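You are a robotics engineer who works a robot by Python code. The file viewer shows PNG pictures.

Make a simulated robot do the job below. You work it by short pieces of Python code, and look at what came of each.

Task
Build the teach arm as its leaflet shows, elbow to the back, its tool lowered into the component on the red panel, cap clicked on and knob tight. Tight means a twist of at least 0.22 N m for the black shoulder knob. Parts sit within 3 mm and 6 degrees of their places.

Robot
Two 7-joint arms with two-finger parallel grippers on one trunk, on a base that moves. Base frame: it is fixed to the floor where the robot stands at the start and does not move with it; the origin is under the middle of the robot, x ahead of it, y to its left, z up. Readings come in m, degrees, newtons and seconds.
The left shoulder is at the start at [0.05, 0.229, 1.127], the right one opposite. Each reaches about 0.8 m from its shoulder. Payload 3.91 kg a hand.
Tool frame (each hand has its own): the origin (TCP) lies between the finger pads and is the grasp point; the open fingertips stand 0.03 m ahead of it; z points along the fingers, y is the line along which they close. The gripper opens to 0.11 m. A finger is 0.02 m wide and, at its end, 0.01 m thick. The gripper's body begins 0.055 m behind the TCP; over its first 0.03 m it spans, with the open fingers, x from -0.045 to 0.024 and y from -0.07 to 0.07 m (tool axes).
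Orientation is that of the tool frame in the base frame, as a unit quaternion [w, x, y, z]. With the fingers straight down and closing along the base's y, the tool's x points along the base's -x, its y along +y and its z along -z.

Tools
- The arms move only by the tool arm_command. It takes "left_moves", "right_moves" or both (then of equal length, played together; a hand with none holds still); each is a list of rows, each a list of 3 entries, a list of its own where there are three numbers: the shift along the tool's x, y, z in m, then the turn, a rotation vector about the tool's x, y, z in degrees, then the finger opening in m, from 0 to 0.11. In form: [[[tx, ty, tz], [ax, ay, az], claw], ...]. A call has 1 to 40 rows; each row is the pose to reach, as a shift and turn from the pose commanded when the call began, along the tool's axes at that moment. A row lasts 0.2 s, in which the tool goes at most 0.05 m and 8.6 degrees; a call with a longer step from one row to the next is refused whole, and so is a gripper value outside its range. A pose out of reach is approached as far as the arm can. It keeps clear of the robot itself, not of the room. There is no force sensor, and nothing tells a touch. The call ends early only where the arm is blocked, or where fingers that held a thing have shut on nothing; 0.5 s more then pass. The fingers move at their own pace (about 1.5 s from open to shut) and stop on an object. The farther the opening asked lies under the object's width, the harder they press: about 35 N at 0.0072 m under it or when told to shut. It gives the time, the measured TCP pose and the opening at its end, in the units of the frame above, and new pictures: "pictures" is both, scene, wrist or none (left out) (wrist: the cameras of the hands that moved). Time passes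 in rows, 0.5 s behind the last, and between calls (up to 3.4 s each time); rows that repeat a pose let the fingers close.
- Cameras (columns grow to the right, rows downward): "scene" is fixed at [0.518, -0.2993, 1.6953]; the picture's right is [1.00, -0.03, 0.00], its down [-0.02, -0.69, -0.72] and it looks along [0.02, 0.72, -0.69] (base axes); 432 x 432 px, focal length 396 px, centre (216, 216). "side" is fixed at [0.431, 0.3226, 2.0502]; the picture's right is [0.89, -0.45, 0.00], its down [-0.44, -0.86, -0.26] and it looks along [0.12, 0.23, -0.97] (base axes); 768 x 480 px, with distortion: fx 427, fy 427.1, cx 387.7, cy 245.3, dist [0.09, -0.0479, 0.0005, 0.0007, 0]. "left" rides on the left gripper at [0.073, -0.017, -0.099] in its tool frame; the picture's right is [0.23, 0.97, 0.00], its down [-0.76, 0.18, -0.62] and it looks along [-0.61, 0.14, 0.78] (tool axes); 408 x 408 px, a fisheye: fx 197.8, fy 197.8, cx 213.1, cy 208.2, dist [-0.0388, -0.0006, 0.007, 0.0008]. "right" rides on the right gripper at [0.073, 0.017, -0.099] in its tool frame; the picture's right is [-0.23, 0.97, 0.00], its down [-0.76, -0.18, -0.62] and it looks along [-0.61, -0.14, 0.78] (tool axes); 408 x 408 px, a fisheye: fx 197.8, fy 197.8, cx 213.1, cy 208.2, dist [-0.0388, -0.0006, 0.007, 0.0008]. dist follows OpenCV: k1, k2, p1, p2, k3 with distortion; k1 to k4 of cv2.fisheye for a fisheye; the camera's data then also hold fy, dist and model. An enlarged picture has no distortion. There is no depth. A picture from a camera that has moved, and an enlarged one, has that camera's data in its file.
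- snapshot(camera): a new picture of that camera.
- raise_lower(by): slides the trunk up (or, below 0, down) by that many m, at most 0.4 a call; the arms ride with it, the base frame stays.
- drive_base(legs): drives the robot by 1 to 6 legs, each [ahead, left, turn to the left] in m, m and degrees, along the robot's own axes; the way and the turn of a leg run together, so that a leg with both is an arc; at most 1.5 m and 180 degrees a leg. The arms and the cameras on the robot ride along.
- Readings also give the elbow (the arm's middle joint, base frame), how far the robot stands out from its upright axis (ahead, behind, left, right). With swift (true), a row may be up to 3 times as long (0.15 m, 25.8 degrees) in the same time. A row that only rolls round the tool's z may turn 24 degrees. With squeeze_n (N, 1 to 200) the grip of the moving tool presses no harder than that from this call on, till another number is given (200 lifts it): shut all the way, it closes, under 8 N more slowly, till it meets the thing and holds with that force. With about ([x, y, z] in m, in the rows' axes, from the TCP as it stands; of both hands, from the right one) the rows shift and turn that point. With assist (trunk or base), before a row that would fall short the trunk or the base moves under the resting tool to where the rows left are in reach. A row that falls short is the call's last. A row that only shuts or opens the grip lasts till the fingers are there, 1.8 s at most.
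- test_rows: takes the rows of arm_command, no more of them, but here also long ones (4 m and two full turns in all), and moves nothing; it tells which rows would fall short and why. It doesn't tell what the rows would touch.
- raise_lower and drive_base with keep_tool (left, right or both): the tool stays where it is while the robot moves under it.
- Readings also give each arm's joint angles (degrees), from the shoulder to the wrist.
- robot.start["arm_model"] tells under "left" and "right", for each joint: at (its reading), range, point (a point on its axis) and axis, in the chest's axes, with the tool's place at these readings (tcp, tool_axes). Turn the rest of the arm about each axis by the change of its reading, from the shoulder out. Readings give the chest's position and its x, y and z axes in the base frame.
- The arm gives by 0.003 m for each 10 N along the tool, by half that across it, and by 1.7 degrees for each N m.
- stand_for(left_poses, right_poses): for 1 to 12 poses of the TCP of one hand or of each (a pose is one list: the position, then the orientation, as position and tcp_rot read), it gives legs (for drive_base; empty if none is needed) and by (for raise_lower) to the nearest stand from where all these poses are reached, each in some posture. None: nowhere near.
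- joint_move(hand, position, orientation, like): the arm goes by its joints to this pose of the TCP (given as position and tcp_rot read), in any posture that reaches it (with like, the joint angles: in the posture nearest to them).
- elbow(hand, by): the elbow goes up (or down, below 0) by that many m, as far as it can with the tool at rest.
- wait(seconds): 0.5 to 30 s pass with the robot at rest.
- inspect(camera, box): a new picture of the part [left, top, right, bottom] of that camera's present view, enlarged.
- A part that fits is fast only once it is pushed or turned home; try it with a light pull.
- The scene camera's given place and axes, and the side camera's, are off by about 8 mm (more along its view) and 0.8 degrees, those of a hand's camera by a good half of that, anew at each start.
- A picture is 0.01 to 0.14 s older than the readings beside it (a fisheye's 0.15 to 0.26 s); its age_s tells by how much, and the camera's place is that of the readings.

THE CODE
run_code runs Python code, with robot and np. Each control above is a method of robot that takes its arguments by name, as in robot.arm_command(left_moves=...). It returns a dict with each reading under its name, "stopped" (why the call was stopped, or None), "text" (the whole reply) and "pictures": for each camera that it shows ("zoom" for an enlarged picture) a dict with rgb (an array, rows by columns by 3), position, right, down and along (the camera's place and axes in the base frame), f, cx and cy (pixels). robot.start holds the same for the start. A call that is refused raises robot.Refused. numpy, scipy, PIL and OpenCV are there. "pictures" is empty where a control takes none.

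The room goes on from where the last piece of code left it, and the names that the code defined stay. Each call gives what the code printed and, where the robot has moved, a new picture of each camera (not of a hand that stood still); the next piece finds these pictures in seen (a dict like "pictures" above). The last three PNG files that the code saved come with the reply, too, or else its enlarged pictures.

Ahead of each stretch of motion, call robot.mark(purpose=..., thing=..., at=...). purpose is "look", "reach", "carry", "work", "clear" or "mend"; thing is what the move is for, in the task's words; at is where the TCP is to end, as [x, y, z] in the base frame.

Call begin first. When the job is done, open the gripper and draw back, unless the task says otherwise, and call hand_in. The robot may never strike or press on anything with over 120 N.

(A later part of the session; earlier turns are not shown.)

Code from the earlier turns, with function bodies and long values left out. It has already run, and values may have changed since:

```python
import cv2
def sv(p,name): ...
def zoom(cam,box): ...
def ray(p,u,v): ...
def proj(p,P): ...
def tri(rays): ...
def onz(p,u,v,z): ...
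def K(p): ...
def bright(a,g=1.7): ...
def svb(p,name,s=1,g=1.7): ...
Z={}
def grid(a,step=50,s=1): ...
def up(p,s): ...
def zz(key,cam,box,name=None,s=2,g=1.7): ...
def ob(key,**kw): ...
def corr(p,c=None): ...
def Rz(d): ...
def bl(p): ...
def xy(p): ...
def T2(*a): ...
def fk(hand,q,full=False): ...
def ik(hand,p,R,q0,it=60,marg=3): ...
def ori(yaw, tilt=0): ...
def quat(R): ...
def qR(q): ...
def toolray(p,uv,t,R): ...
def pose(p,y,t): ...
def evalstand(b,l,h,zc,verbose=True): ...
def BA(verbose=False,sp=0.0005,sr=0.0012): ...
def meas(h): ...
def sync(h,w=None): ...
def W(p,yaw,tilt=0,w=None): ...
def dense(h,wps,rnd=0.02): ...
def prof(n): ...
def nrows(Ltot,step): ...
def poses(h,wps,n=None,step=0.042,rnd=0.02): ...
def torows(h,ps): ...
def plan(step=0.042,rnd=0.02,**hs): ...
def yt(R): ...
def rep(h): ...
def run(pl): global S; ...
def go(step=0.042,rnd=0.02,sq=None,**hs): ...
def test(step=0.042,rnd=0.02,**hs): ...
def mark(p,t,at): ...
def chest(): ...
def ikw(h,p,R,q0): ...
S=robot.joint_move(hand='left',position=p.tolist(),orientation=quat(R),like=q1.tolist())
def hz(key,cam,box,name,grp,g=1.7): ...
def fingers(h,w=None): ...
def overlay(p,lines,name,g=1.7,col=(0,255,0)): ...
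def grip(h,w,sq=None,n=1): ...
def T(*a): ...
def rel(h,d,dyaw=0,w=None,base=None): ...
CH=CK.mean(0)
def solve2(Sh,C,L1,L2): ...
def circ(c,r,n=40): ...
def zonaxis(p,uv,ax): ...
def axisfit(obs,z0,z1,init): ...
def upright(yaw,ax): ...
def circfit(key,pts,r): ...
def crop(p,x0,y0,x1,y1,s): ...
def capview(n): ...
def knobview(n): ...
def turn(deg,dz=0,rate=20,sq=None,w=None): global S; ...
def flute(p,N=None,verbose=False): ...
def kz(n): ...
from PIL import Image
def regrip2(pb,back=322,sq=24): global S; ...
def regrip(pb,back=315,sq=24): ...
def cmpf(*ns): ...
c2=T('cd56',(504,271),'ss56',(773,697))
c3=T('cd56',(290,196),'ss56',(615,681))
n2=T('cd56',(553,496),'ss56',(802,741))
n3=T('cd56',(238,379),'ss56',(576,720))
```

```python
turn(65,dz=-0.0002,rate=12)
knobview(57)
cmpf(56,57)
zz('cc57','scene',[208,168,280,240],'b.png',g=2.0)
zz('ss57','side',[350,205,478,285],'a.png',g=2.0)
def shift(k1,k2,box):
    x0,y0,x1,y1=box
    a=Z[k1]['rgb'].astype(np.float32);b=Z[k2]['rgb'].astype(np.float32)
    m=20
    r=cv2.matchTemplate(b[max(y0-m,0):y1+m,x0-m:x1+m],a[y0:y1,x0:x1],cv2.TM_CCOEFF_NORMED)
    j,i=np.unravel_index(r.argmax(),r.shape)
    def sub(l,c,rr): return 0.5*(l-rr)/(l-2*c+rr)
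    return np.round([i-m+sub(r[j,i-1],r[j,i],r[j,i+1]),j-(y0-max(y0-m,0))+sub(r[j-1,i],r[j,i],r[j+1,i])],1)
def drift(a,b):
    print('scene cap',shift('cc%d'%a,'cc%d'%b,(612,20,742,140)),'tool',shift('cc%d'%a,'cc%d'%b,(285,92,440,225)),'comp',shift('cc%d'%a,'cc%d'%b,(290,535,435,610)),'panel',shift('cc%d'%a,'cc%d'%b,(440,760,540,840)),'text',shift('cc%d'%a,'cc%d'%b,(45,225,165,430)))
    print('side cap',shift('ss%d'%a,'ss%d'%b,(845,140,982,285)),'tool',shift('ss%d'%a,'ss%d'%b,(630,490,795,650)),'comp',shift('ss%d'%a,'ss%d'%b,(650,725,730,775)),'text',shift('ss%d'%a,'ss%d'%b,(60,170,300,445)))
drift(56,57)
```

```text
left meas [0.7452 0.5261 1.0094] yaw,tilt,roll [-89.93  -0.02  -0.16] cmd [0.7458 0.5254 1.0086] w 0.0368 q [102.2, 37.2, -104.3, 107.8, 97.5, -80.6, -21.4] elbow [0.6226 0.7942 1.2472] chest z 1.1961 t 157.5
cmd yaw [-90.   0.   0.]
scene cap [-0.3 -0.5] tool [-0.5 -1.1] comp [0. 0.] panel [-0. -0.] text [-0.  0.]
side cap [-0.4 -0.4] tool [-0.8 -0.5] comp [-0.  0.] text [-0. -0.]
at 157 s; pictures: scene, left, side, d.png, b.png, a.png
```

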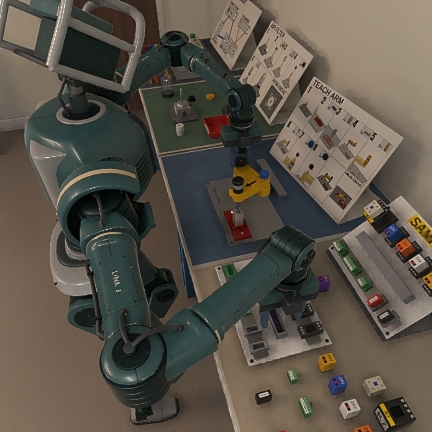

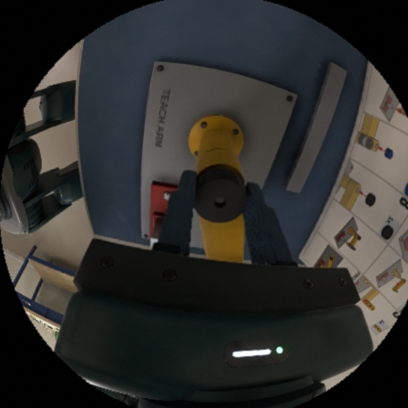

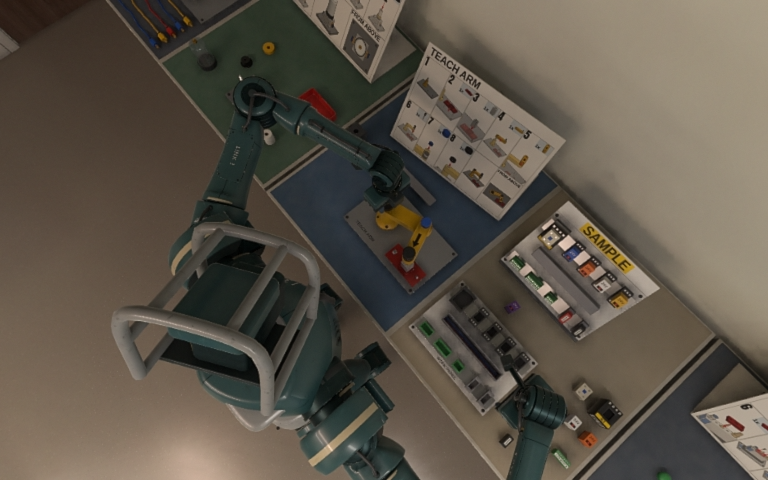

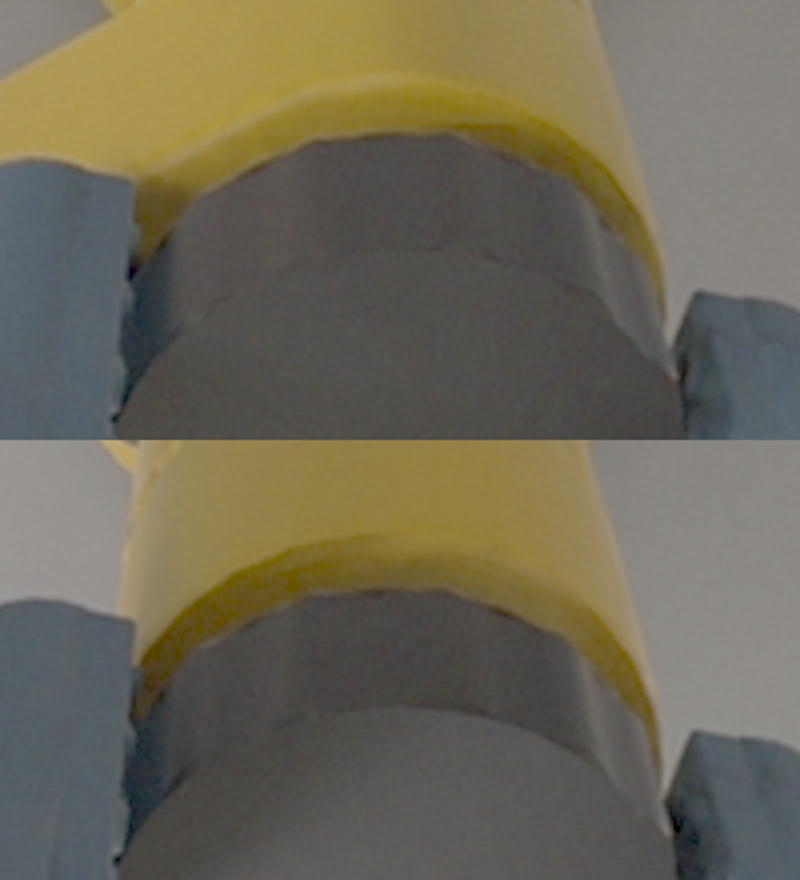

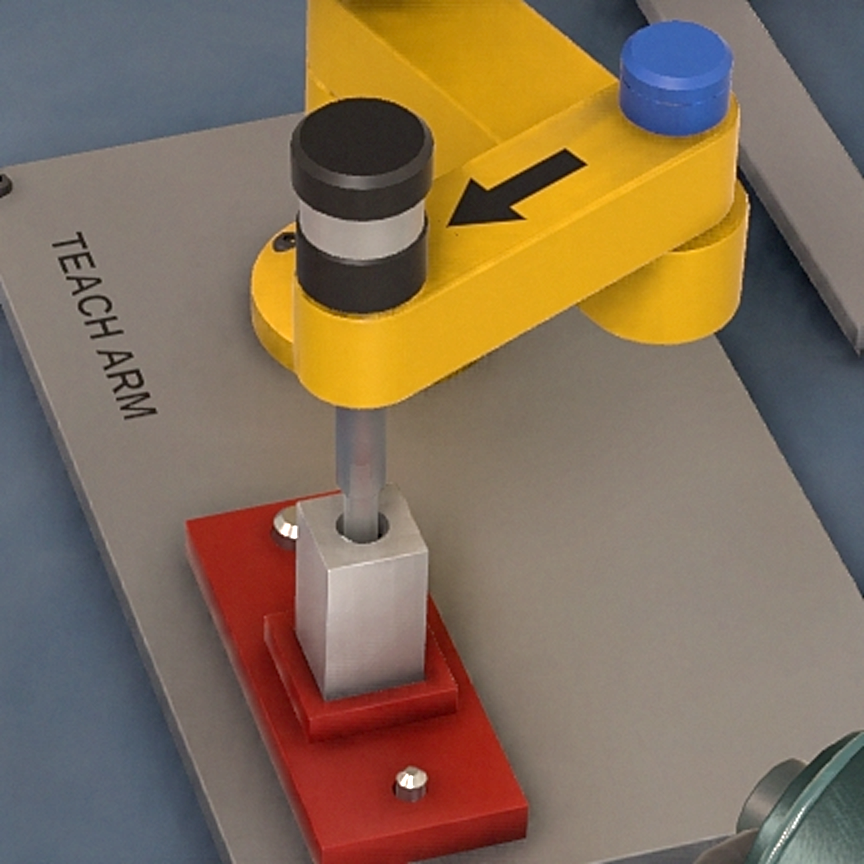

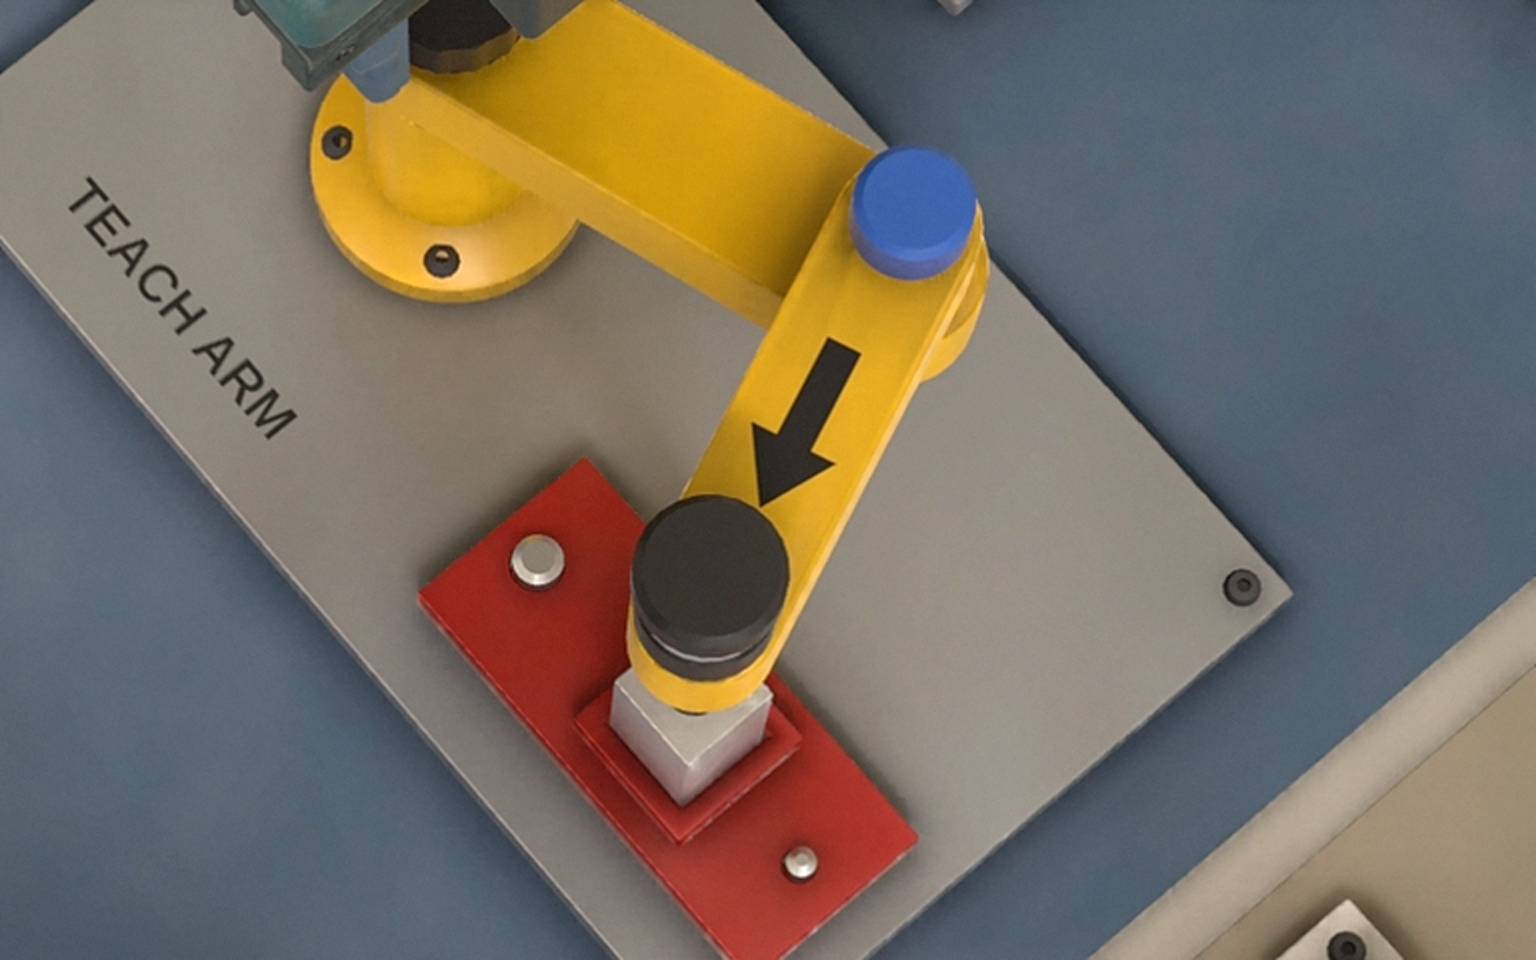

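```python
turn(38,dz=0,rate=10)
knobview(58)
cmpf(57,58)
zz('cc58','scene',[208,168,280,240])
zz('ss58','side',[350,205,478,285])
drift(57,58);print(kz(57),kz(58))
a=np.hstack([Z['c%d'%n]['rgb'][290:470,320:530] for n in (55,57,58)]).astype(float)
Image.fromarray((255*(a/255)**(1/2.4)).astype(np.uint8)).resize((630*2,360),Image.BICUBIC).save('b.png')
```

```text
left meas [0.746  0.5262 1.0093] yaw,tilt,roll [-127.25    0.16    0.03] cmd [0.7458 0.5254 1.0086] w 0.0369 q [100.5, 37.5, -102.4, 107.8, 96.3, -81.8, -58.7] elbow [0.6186 0.7971 1.2433] chest z 1.1972 t 159.0
cmd yaw [-128.    0.    0.]
scene cap [-0.  0.] tool [-0.1 -0.1] comp [-0. -0.] panel [ 0. -0.] text [-0.  0.]
side cap [-0.  0.] tool [-0.1 -0.1] comp [0. 0.] text [0. 0.]
(array([422.5, 355.2]), array([0.7458, 0.5263, 0.9995])) (array([423.1, 355.2]), array([0.7459, 0.5262, 0.9994]))
at 159 s; pictures: scene, left, side, c.png, d.png, b.png
```

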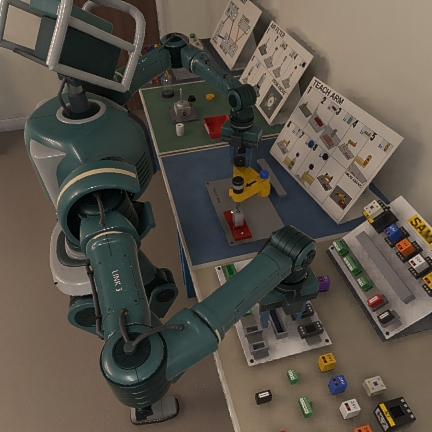

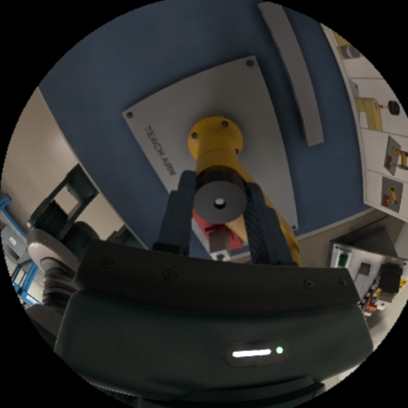

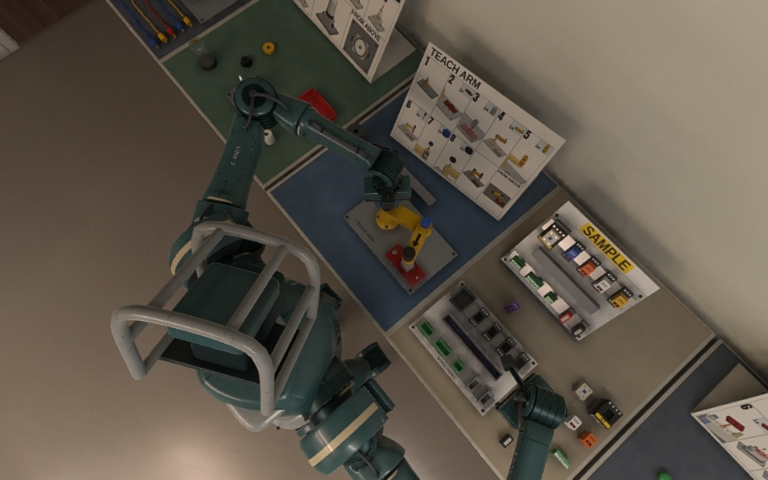

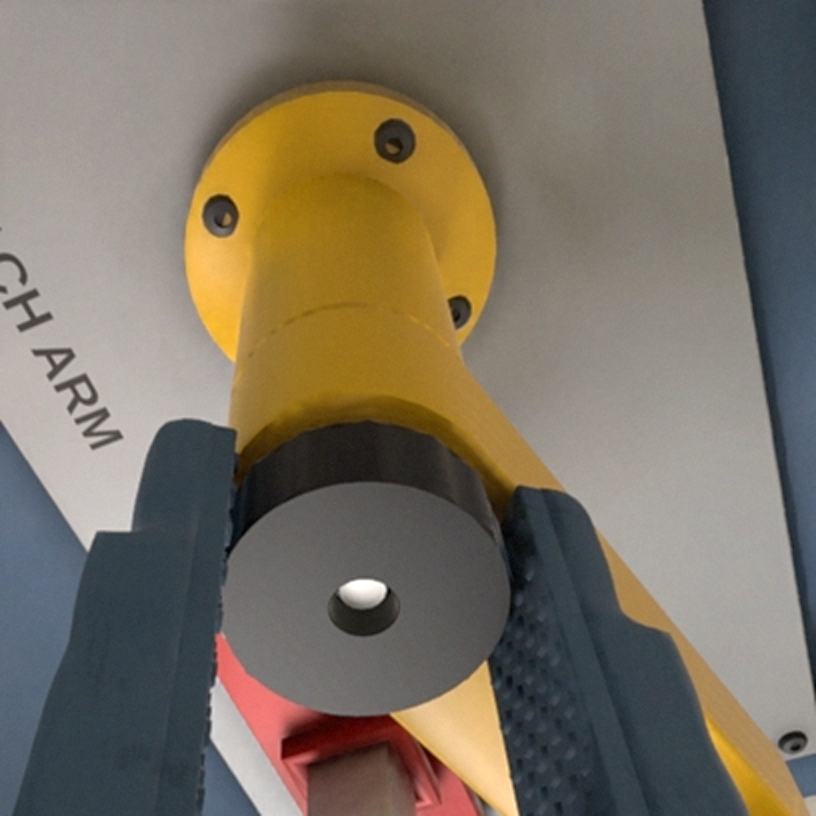

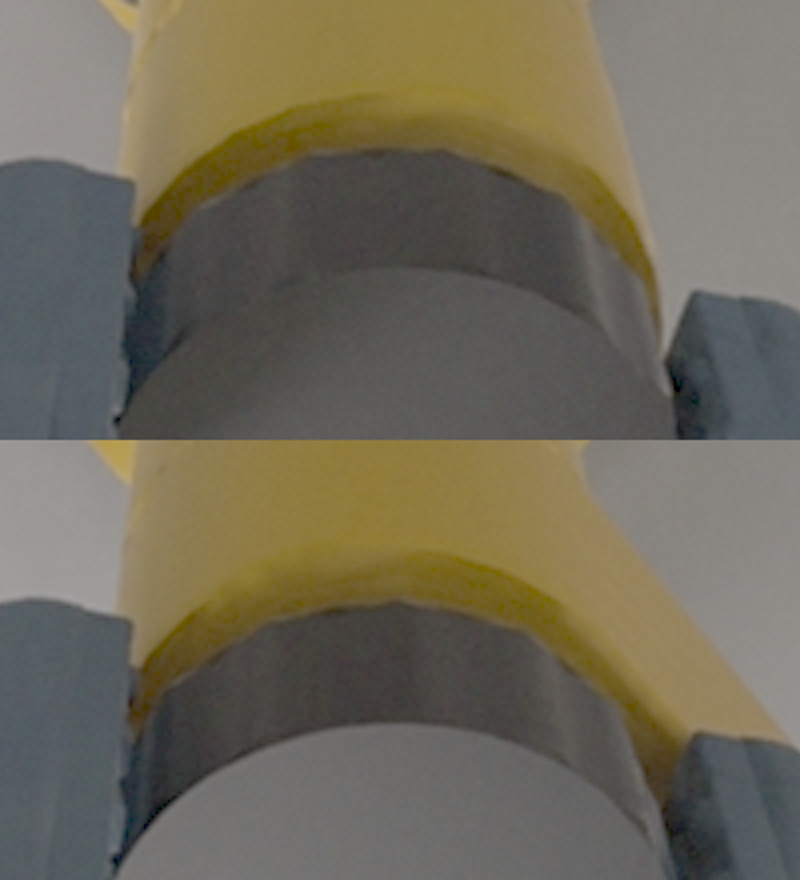

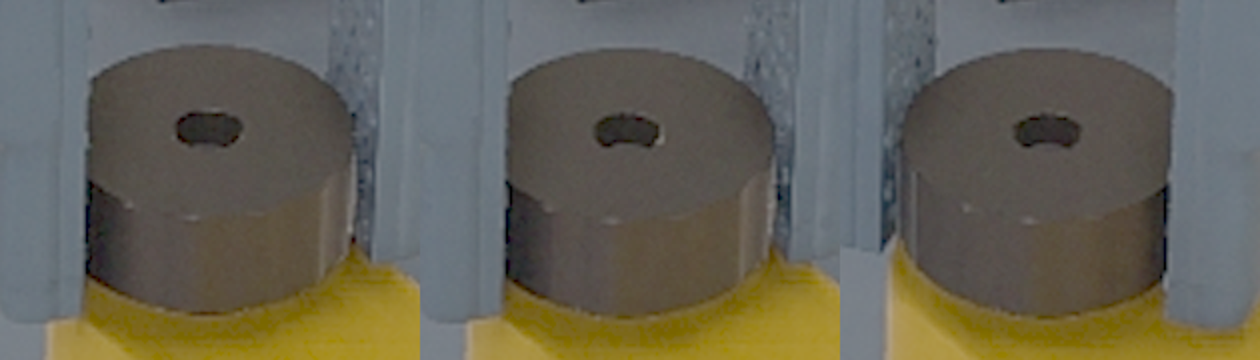

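```python
hz('l58b','left',[160,110,290,240],None,'L58',2.2)
print({k:(v if k!='rgb' else 0) for k,v in Z['l58b'].items()})
print([ (n,Z['l%d'%n].get('age_s')) for n in range(50,59)])
a=np.vstack([np.hstack([Z['s53']['rgb'][0:700,150:950],Z['s56']['rgb'][0:700,150:950]]),np.hstack([Z['s51']['rgb'][0:700,420:1220],Z['s54']['rgb'][0:700,420:1220]])])
Image.fromarray(bright(a,2.2)).save('a.png')
Image.fromarray(bright(np.hstack([Z['l58']['rgb'],Z['l58b']['rgb']]),2.2)).save('b.png')
print(S['text'])
```

```text
{'position': array([0.6219, 0.756 , 1.1077]), 'right': array([ 0.9815, -0.1912, -0.0013]), 'down': array([-0.1483, -0.7661,  0.6253]), 'along': array([-0.1205, -0.6136, -0.7804]), 'f': 1066.2, 'cx': 326.1, 'cy': 629.3, 'age_s': 0.243, 'rgb': 0, 'cam': 'left', 'grp': 'L58', 'tcp': (array([0.6065, 0.6823, 1.0093]), array([[ 0.408 ,  0.913 , -0.0006],
       [ 0.913 , -0.408 , -0.0028],
       [-0.0028,  0.0006, -1.    ]]))}
[(50, 0.226), (51, 0.251), (52, 0.25), (53, 0.226), (54, 0.25), (55, 0.247), (56, 0.223), (57, 0.248), (58, 0.243)]
clock: 159.0
left_position: [0.6065, 0.6823, 1.0093]
left_tcp_rot: [0.001, 0.839, 0.544, -0.001]
left_gripper_width: 0.0369
left_joint angles: [100.5, 37.5, -102.4, 107.8, 96.3, -81.8, -58.7]
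left_elbow: [0.4207, 0.9171, 1.2433]
right_position: [0.6461, 0.1314, 1.0193]
right_tcp_rot: [0.0, 0.622, 0.783, 0.003]
right_gripper_width: 0.0598
right_joint angles: [99.9, 90.7, -97.3, 119.3, -88.8, 92.0, -61.1]
right_elbow: [0.4092, -0.0547, 1.1979]
left joints allow a turn about the tool's z of: [110.0, -230.0]
trunk travel left (down, up): [-0.416, 0.087]
robot x, y, heading: [0.2194, 0.4546, 13.3]
stands out: [0.489, 0.295, 0.466, 0.599]
chest position: [0.2211, 0.4547, 1.1972]
chest axes: [[0.9729, 0.2311, 0.0001], [-0.2311, 0.9729, 0.0], [-0.0001, 0.0, 1.0]]
at 159 s; pictures: a.png, b.png
```

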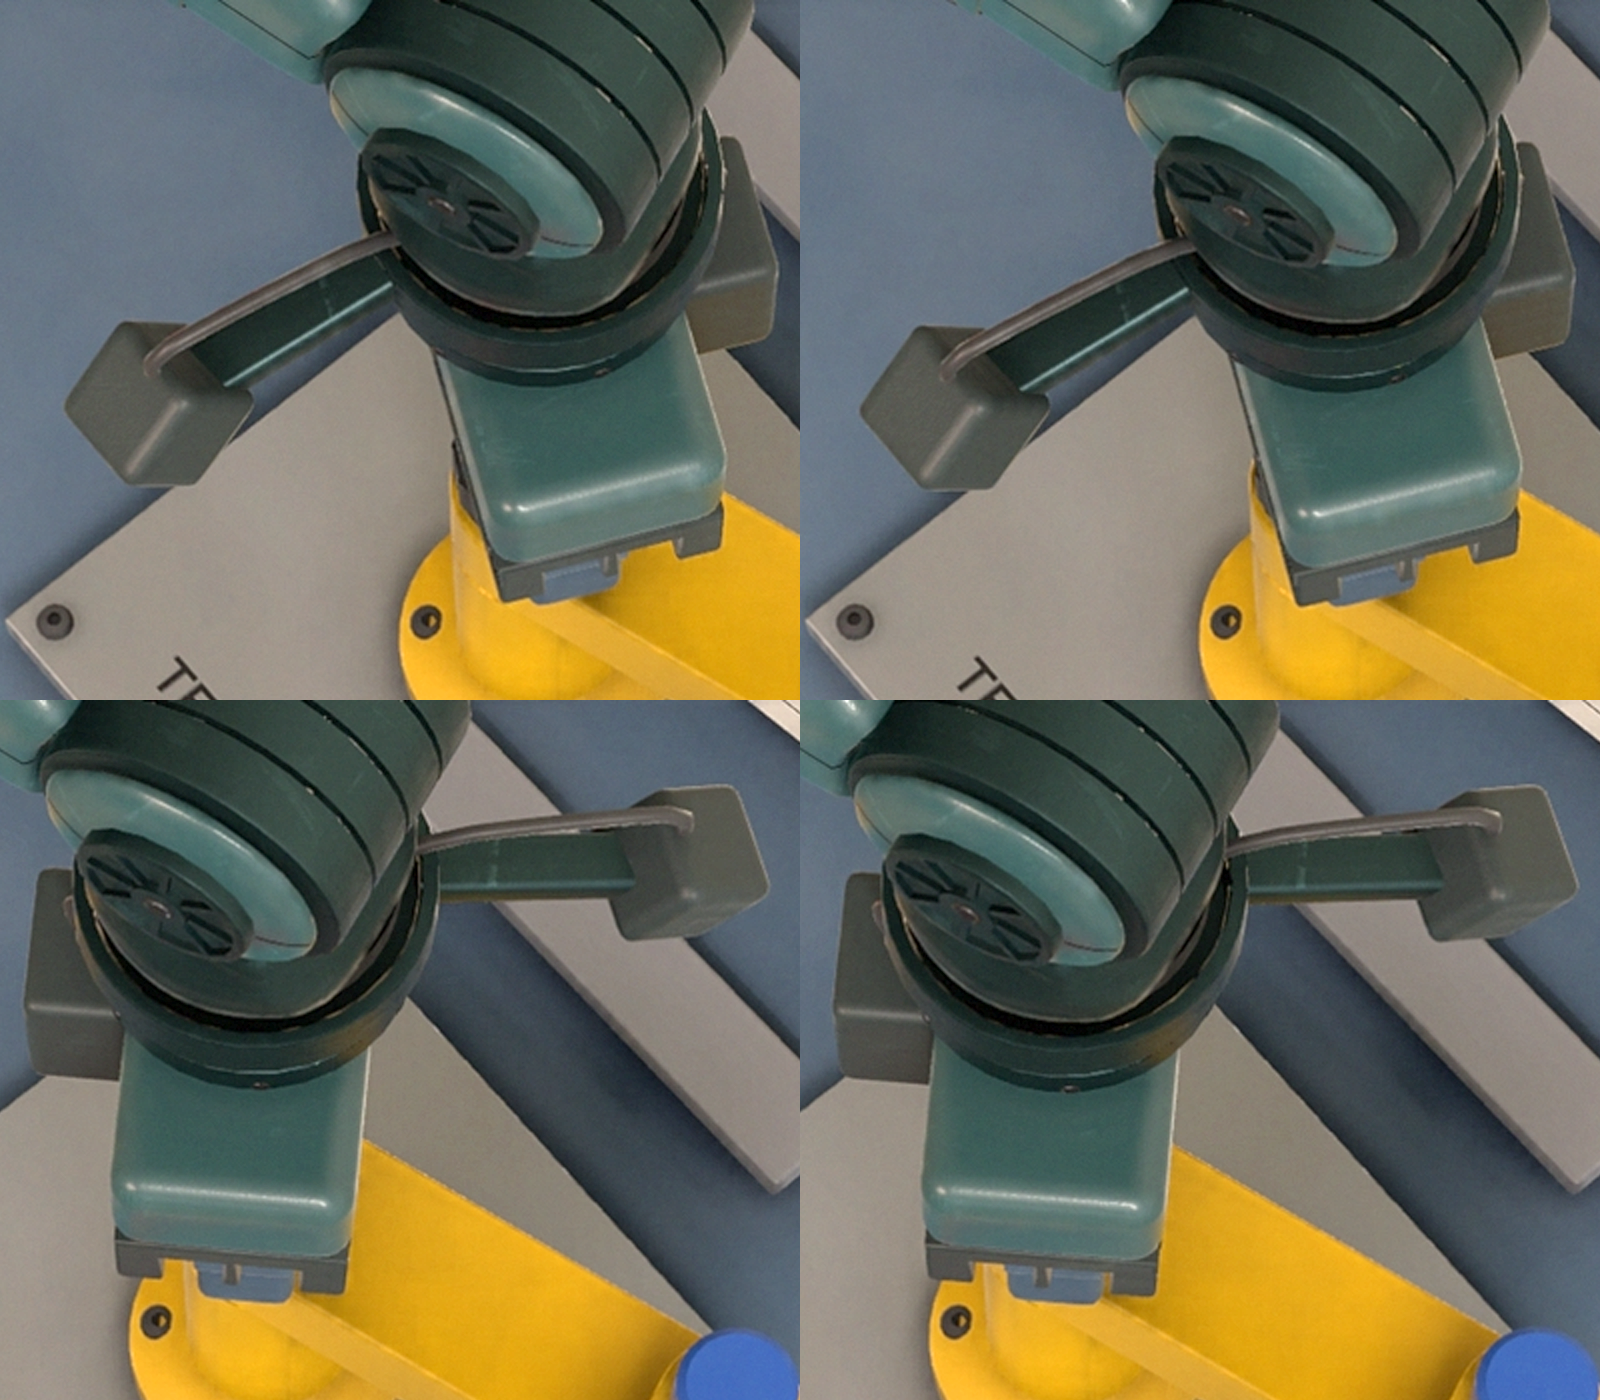

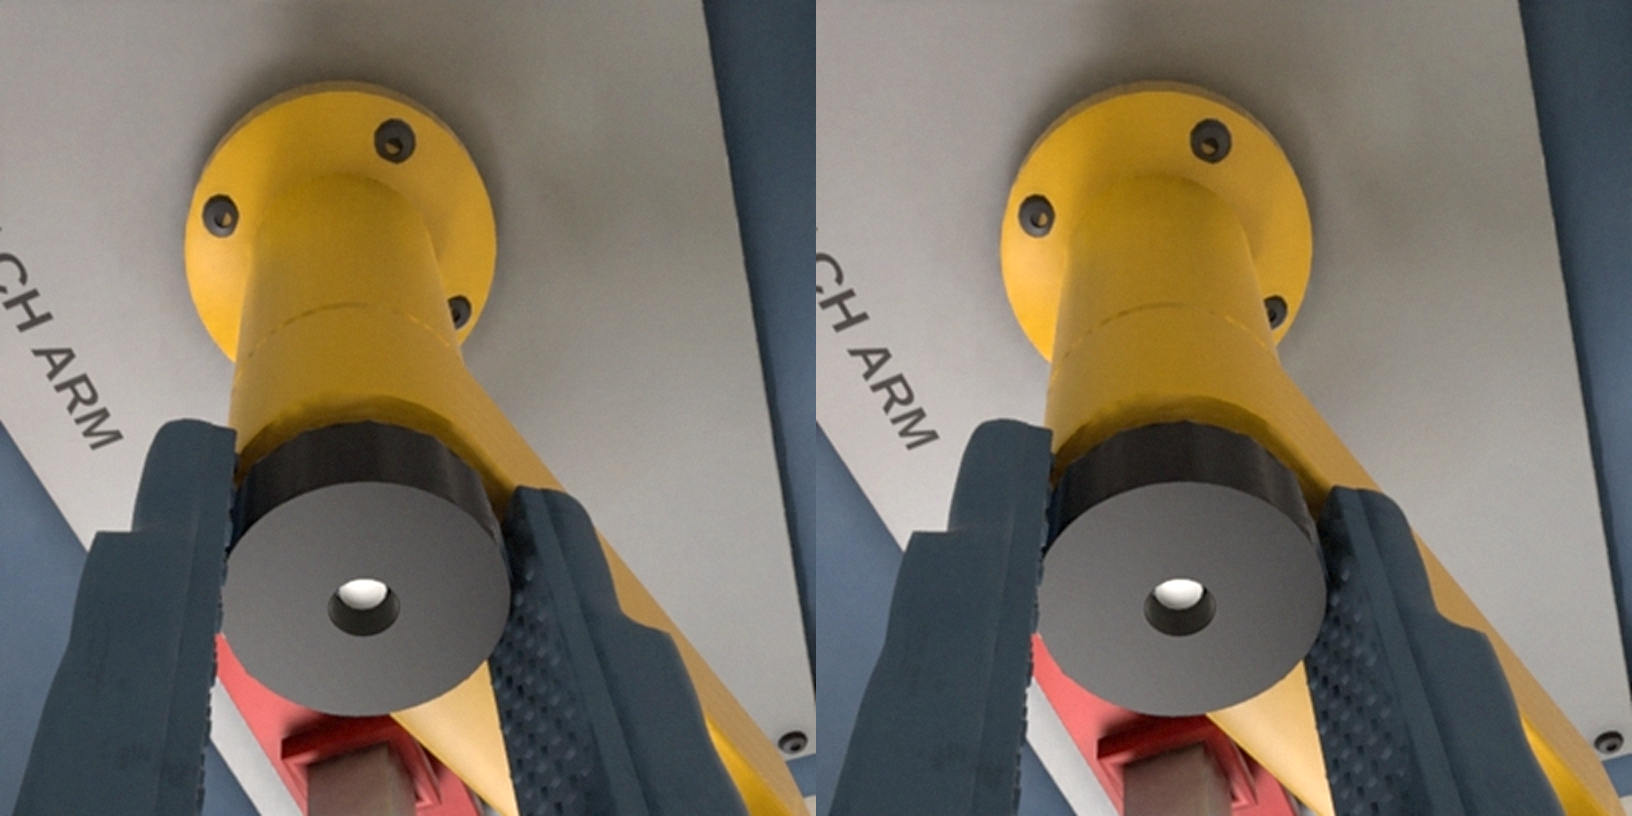

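```python
mark('work','black shoulder knob',(0.7458,0.5254,1.0086))
turn(19,dz=0,rate=6,sq=31)
zz('c59','scene',[205,130,277,202]);zz('s59','side',[330,150,458,230],'a.png',g=2.2)
zz('cc59','scene',[208,168,280,240])
zz('ss59','side',[350,205,478,285])
drift(58,59);print(kz(59))
a=np.hstack([Z['c%d'%n]['rgb'][290:470,320:530] for n in (57,58,59)]).astype(float)
Image.fromarray((255*(a/255)**(1/2.4)).astype(np.uint8)).resize((630*2,360),Image.BICUBIC).save('b.png')
print(Z['s59']['age_s'])
```

```text
left meas [0.7464 0.526  1.0093] yaw,tilt,roll [-145.63   -0.01    0.26] cmd [0.7458 0.5254 1.0086] w 0.0366 q [100.9, 37.6, -102.7, 108.0, 96.3, -81.5, -76.9] elbow [0.6194 0.7969 1.2387] chest z 1.1952 t 160.2
cmd yaw [-147.    0.    0.]
scene cap [-0. -0.] tool [-0.1 -0. ] comp [0. 0.] panel [ 0. -0.] text [ 0. -0.]
side cap [-0.  0.] tool [-0.1 -0.1] comp [0. 0.] text [-0.  0.]
(array([423.1, 355.3]), array([0.7459, 0.5262, 0.9994]))
0.041
at 160 s; pictures: scene, left, side, a.png, b.png
```

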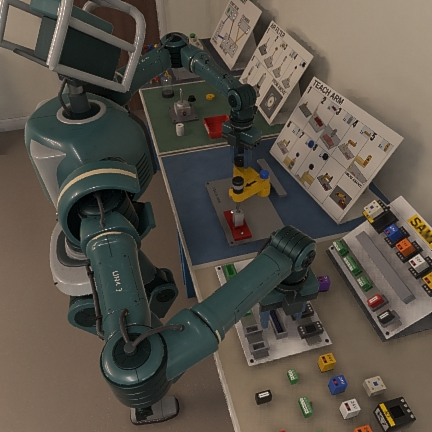

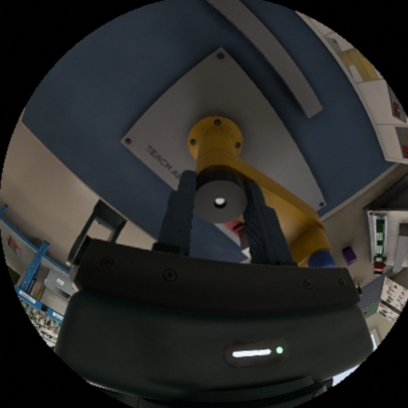

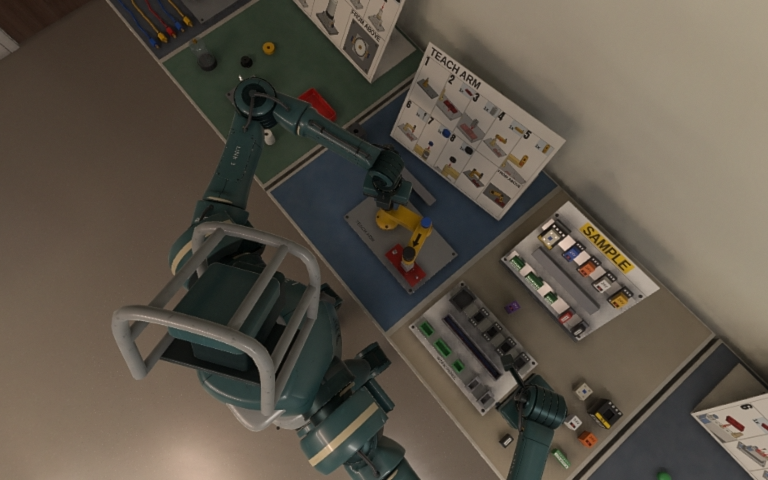

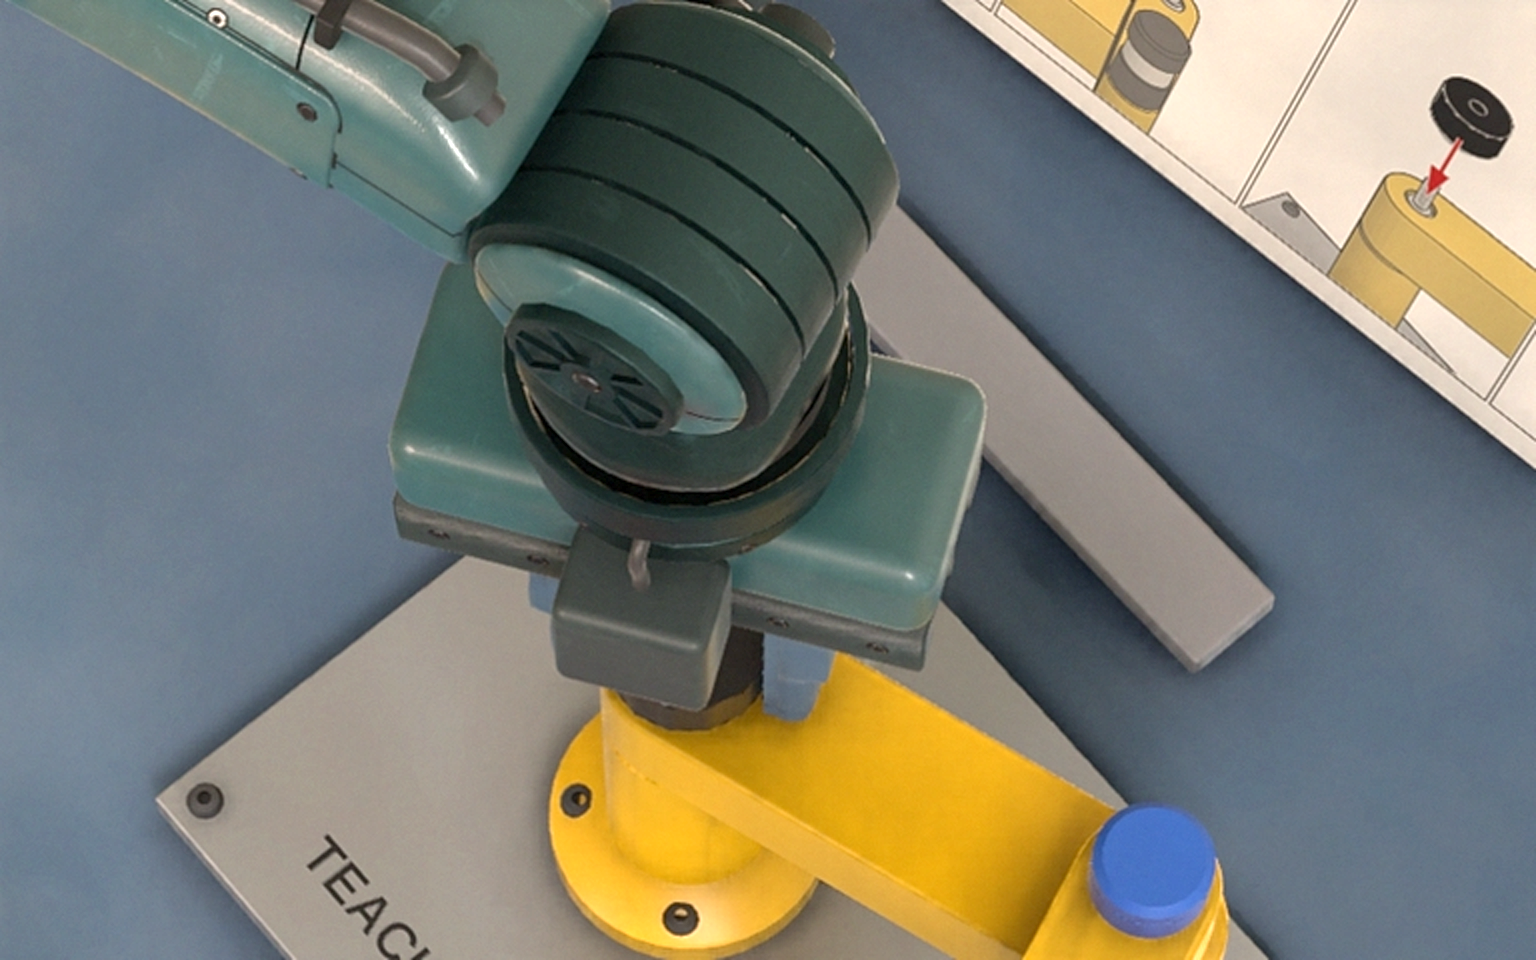

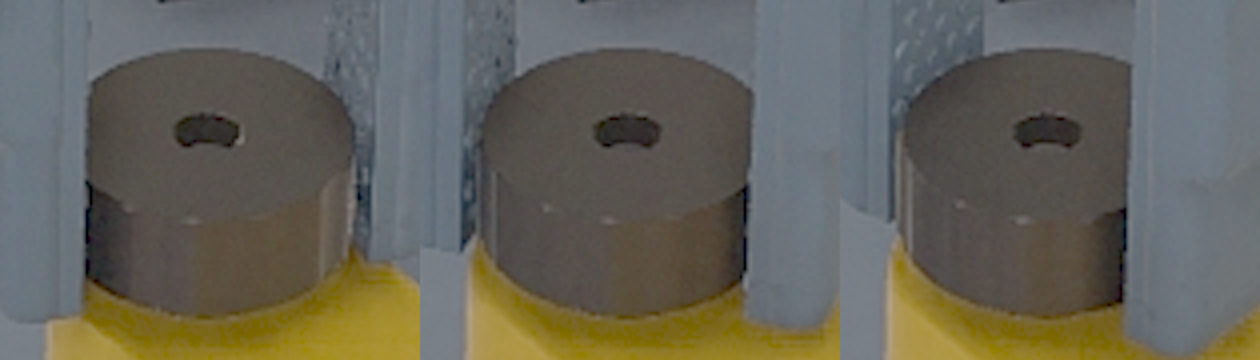

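```python
mark('clear','black shoulder knob',(0.68,0.68,1.11))
grip('left',0.058)
zz('s60','side',[330,150,458,230]);zz('c60','scene',[205,130,277,202])
a=shift('s59','s60',(385,420,470,545));b=shift('s59','s60',(860,560,945,655))
print(a,b)
p1=np.array([427,482.]);p2=np.array([902,607.])
ang=lambda v:np.degrees(np.arctan2(v[1],v[0]))
d=ang(p2+b-p1-a)-ang(p2-p1);print('spring-back deg',d,'N m',d/1.7)
a=np.hstack([Z['c%d'%n]['rgb'][290:470,320:530] for n in (58,59,60)]).astype(float)
Image.fromarray((255*(a/255)**(1/2.4)).astype(np.uint8)).resize((630*2,360),Image.BICUBIC).save('b.png')
test(left=[W((0.7458,0.5254,1.075),-147,w=0.058),W((0.66,0.69,1.11),-120,w=0.058)])
```

```text
left meas [0.7456 0.5256 1.0088] yaw,tilt,roll [-147.12   -0.06    0.15] cmd [0.7458 0.5254 1.0086] w 0.0572 q [100.8, 37.6, -102.7, 108.1, 96.3, -81.5, -78.3] elbow [0.623  0.7979 1.2441] chest z 1.1953 t 160.7
[-5.4 -3.9] [-10.4   8.1]
spring-back deg 1.5072790515122616 N m 0.8866347361836833
8 every row is in reach
at 161 s; pictures: scene, left, side, b.png
```

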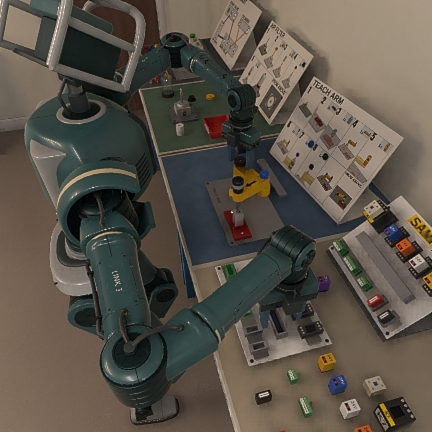

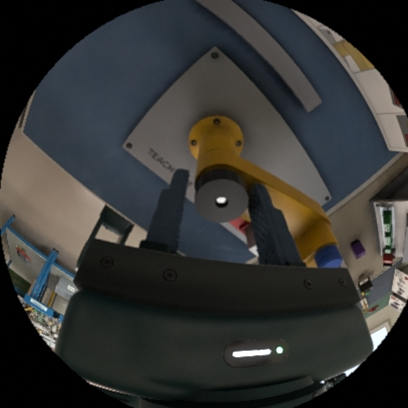

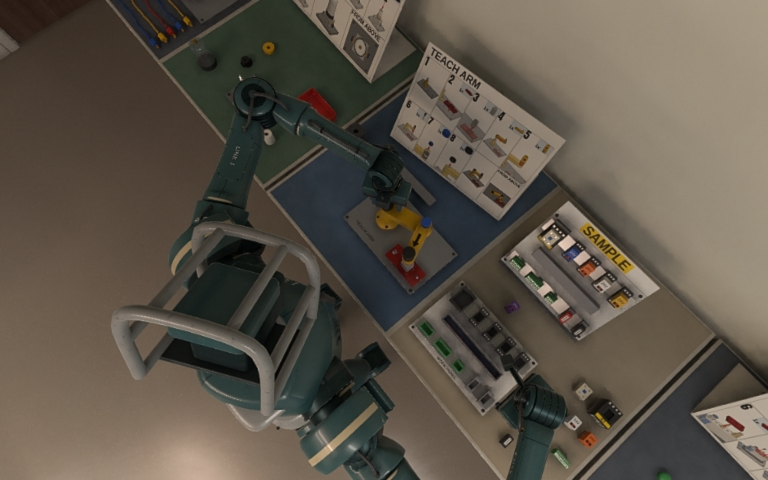

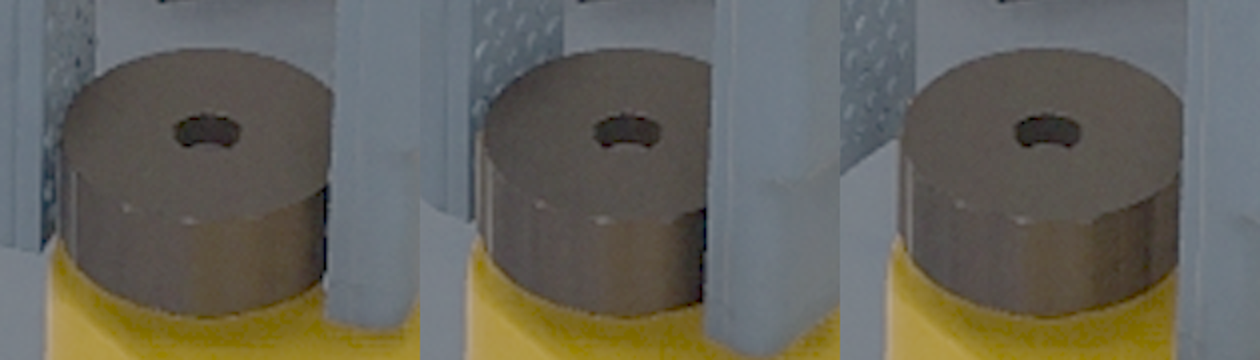

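```python
mark('clear','black shoulder knob',(0.66,0.69,1.11))
go(left=[W((0.7458,0.5254,1.08),-147,w=0.058),W((0.66,0.69,1.11),-147,w=0.058)])
zz('cc61','scene',[208,168,280,240])
zz('ss61','side',[350,205,478,285],'a.png',g=2.0)
zz('c61','scene',[192,148,292,248],'b.png',g=2.0)
zz('lf61','scene',[262,70,412,220],'c.png',g=1.6)
drift(59,61)
```

```text
left meas [0.6595 0.6905 1.1069] yaw,tilt,roll [-147.27   -0.12    0.3 ] cmd [0.66 0.69 1.11] w 0.0572 q [113.8, 73.3, -95.3, 124.9, 105.8, -100.0, -94.7] elbow [0.4645 0.912  1.2372] chest z 1.1947 t 162.7
scene cap [-0.  0.] tool [-0.  0.] comp [-0. -0.] panel [-0.  -0.1] text [-0. -0.]
side cap [0. 0.] tool [-0.  0.] comp [0. 0.] text [ 0. -0.]
at 163 s; pictures: scene, left, side, a.png, b.png, c.png
```

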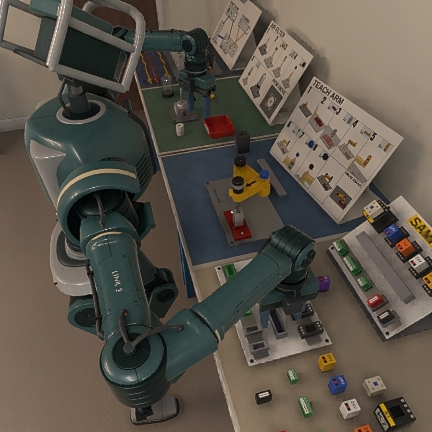

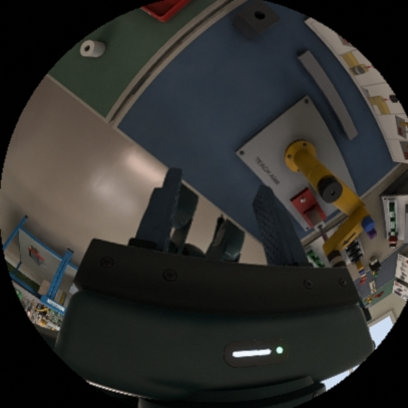

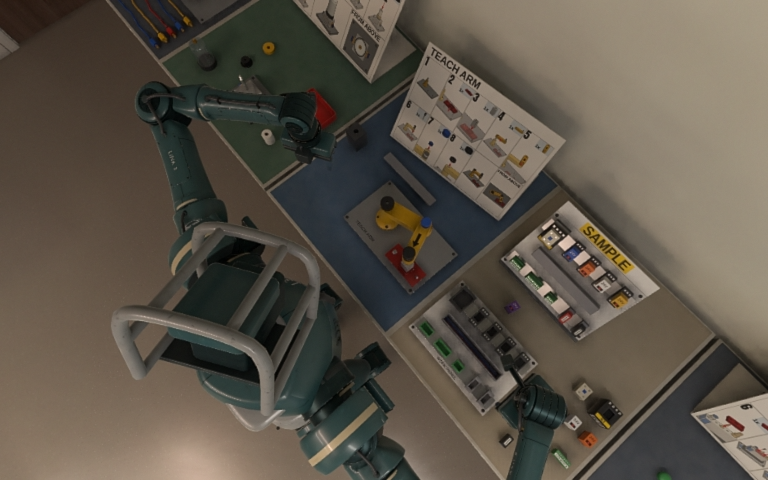

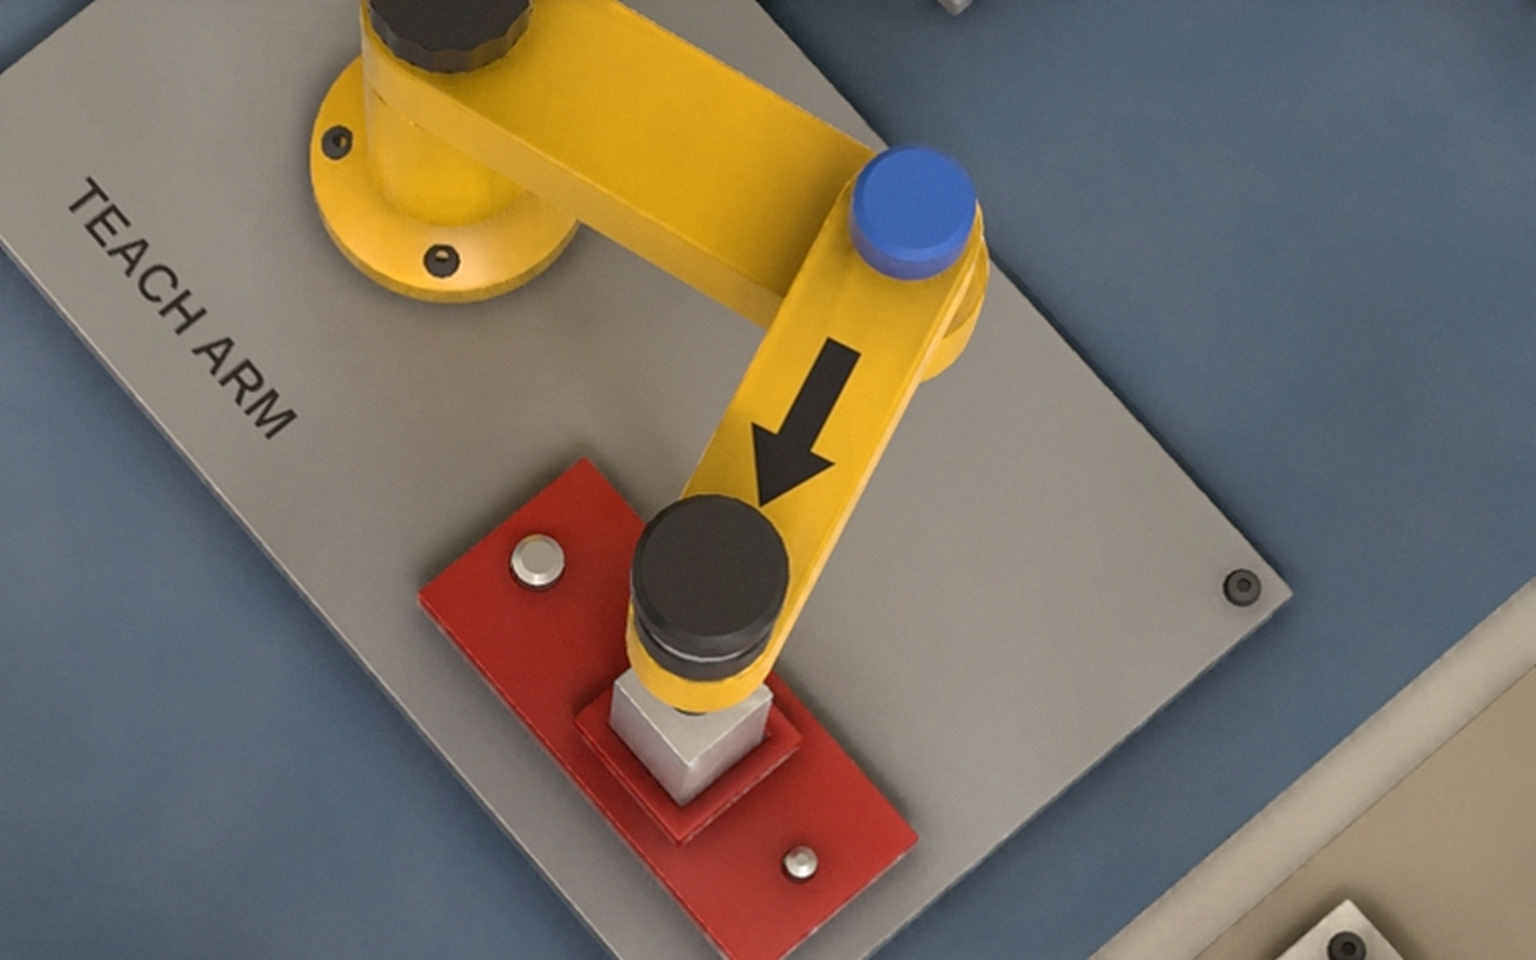

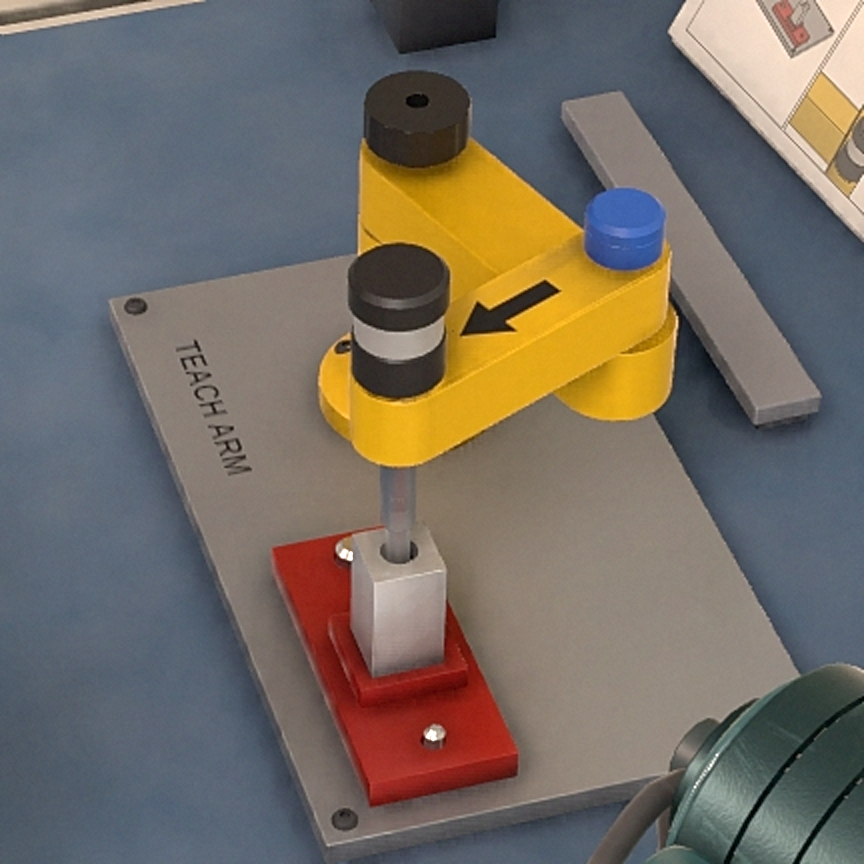

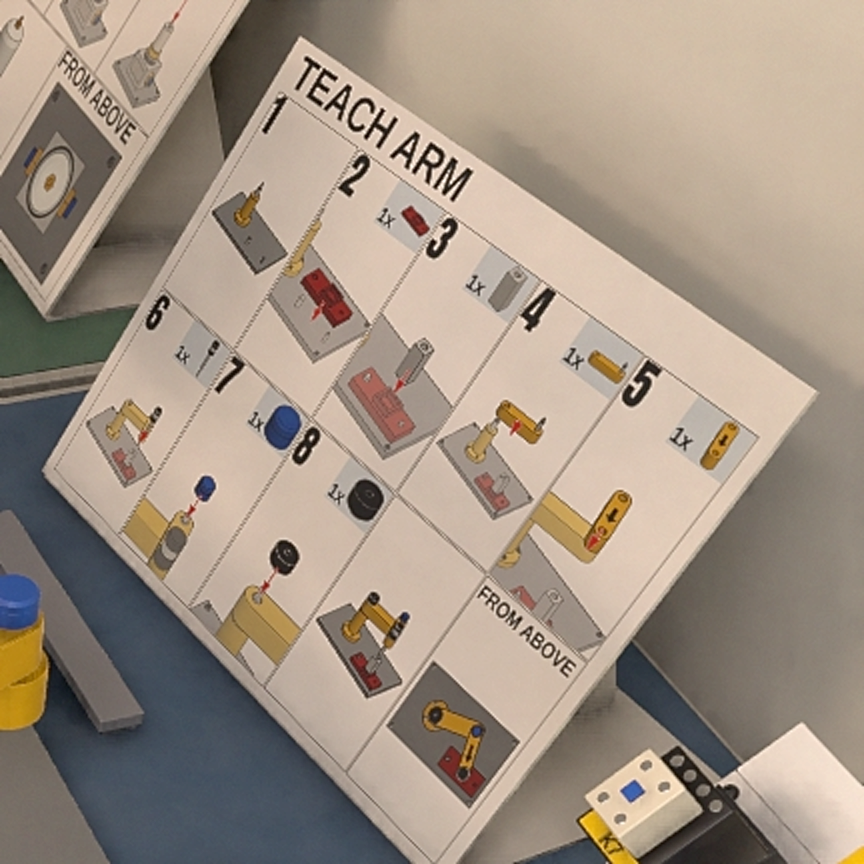

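```python
zz('f1','scene',[226,150,276,200],'a.png',g=2.2)
hz('f2','left',[280,130,400,280],'b.png','L61',2.2)
zz('f3','side',[452,160,532,210],'c.png',g=1.5)
T('cc61',(678,52),'ss61',(916,200));T('cc61',(362.5,138),'ss61',(712,564))
```

```text
[0.7819 0.4166 1.0235] [0.03 0.03]
[0.6931 0.3811 1.0449] [0.28 0.28]
at 163 s; pictures: a.png, b.png, c.png
```

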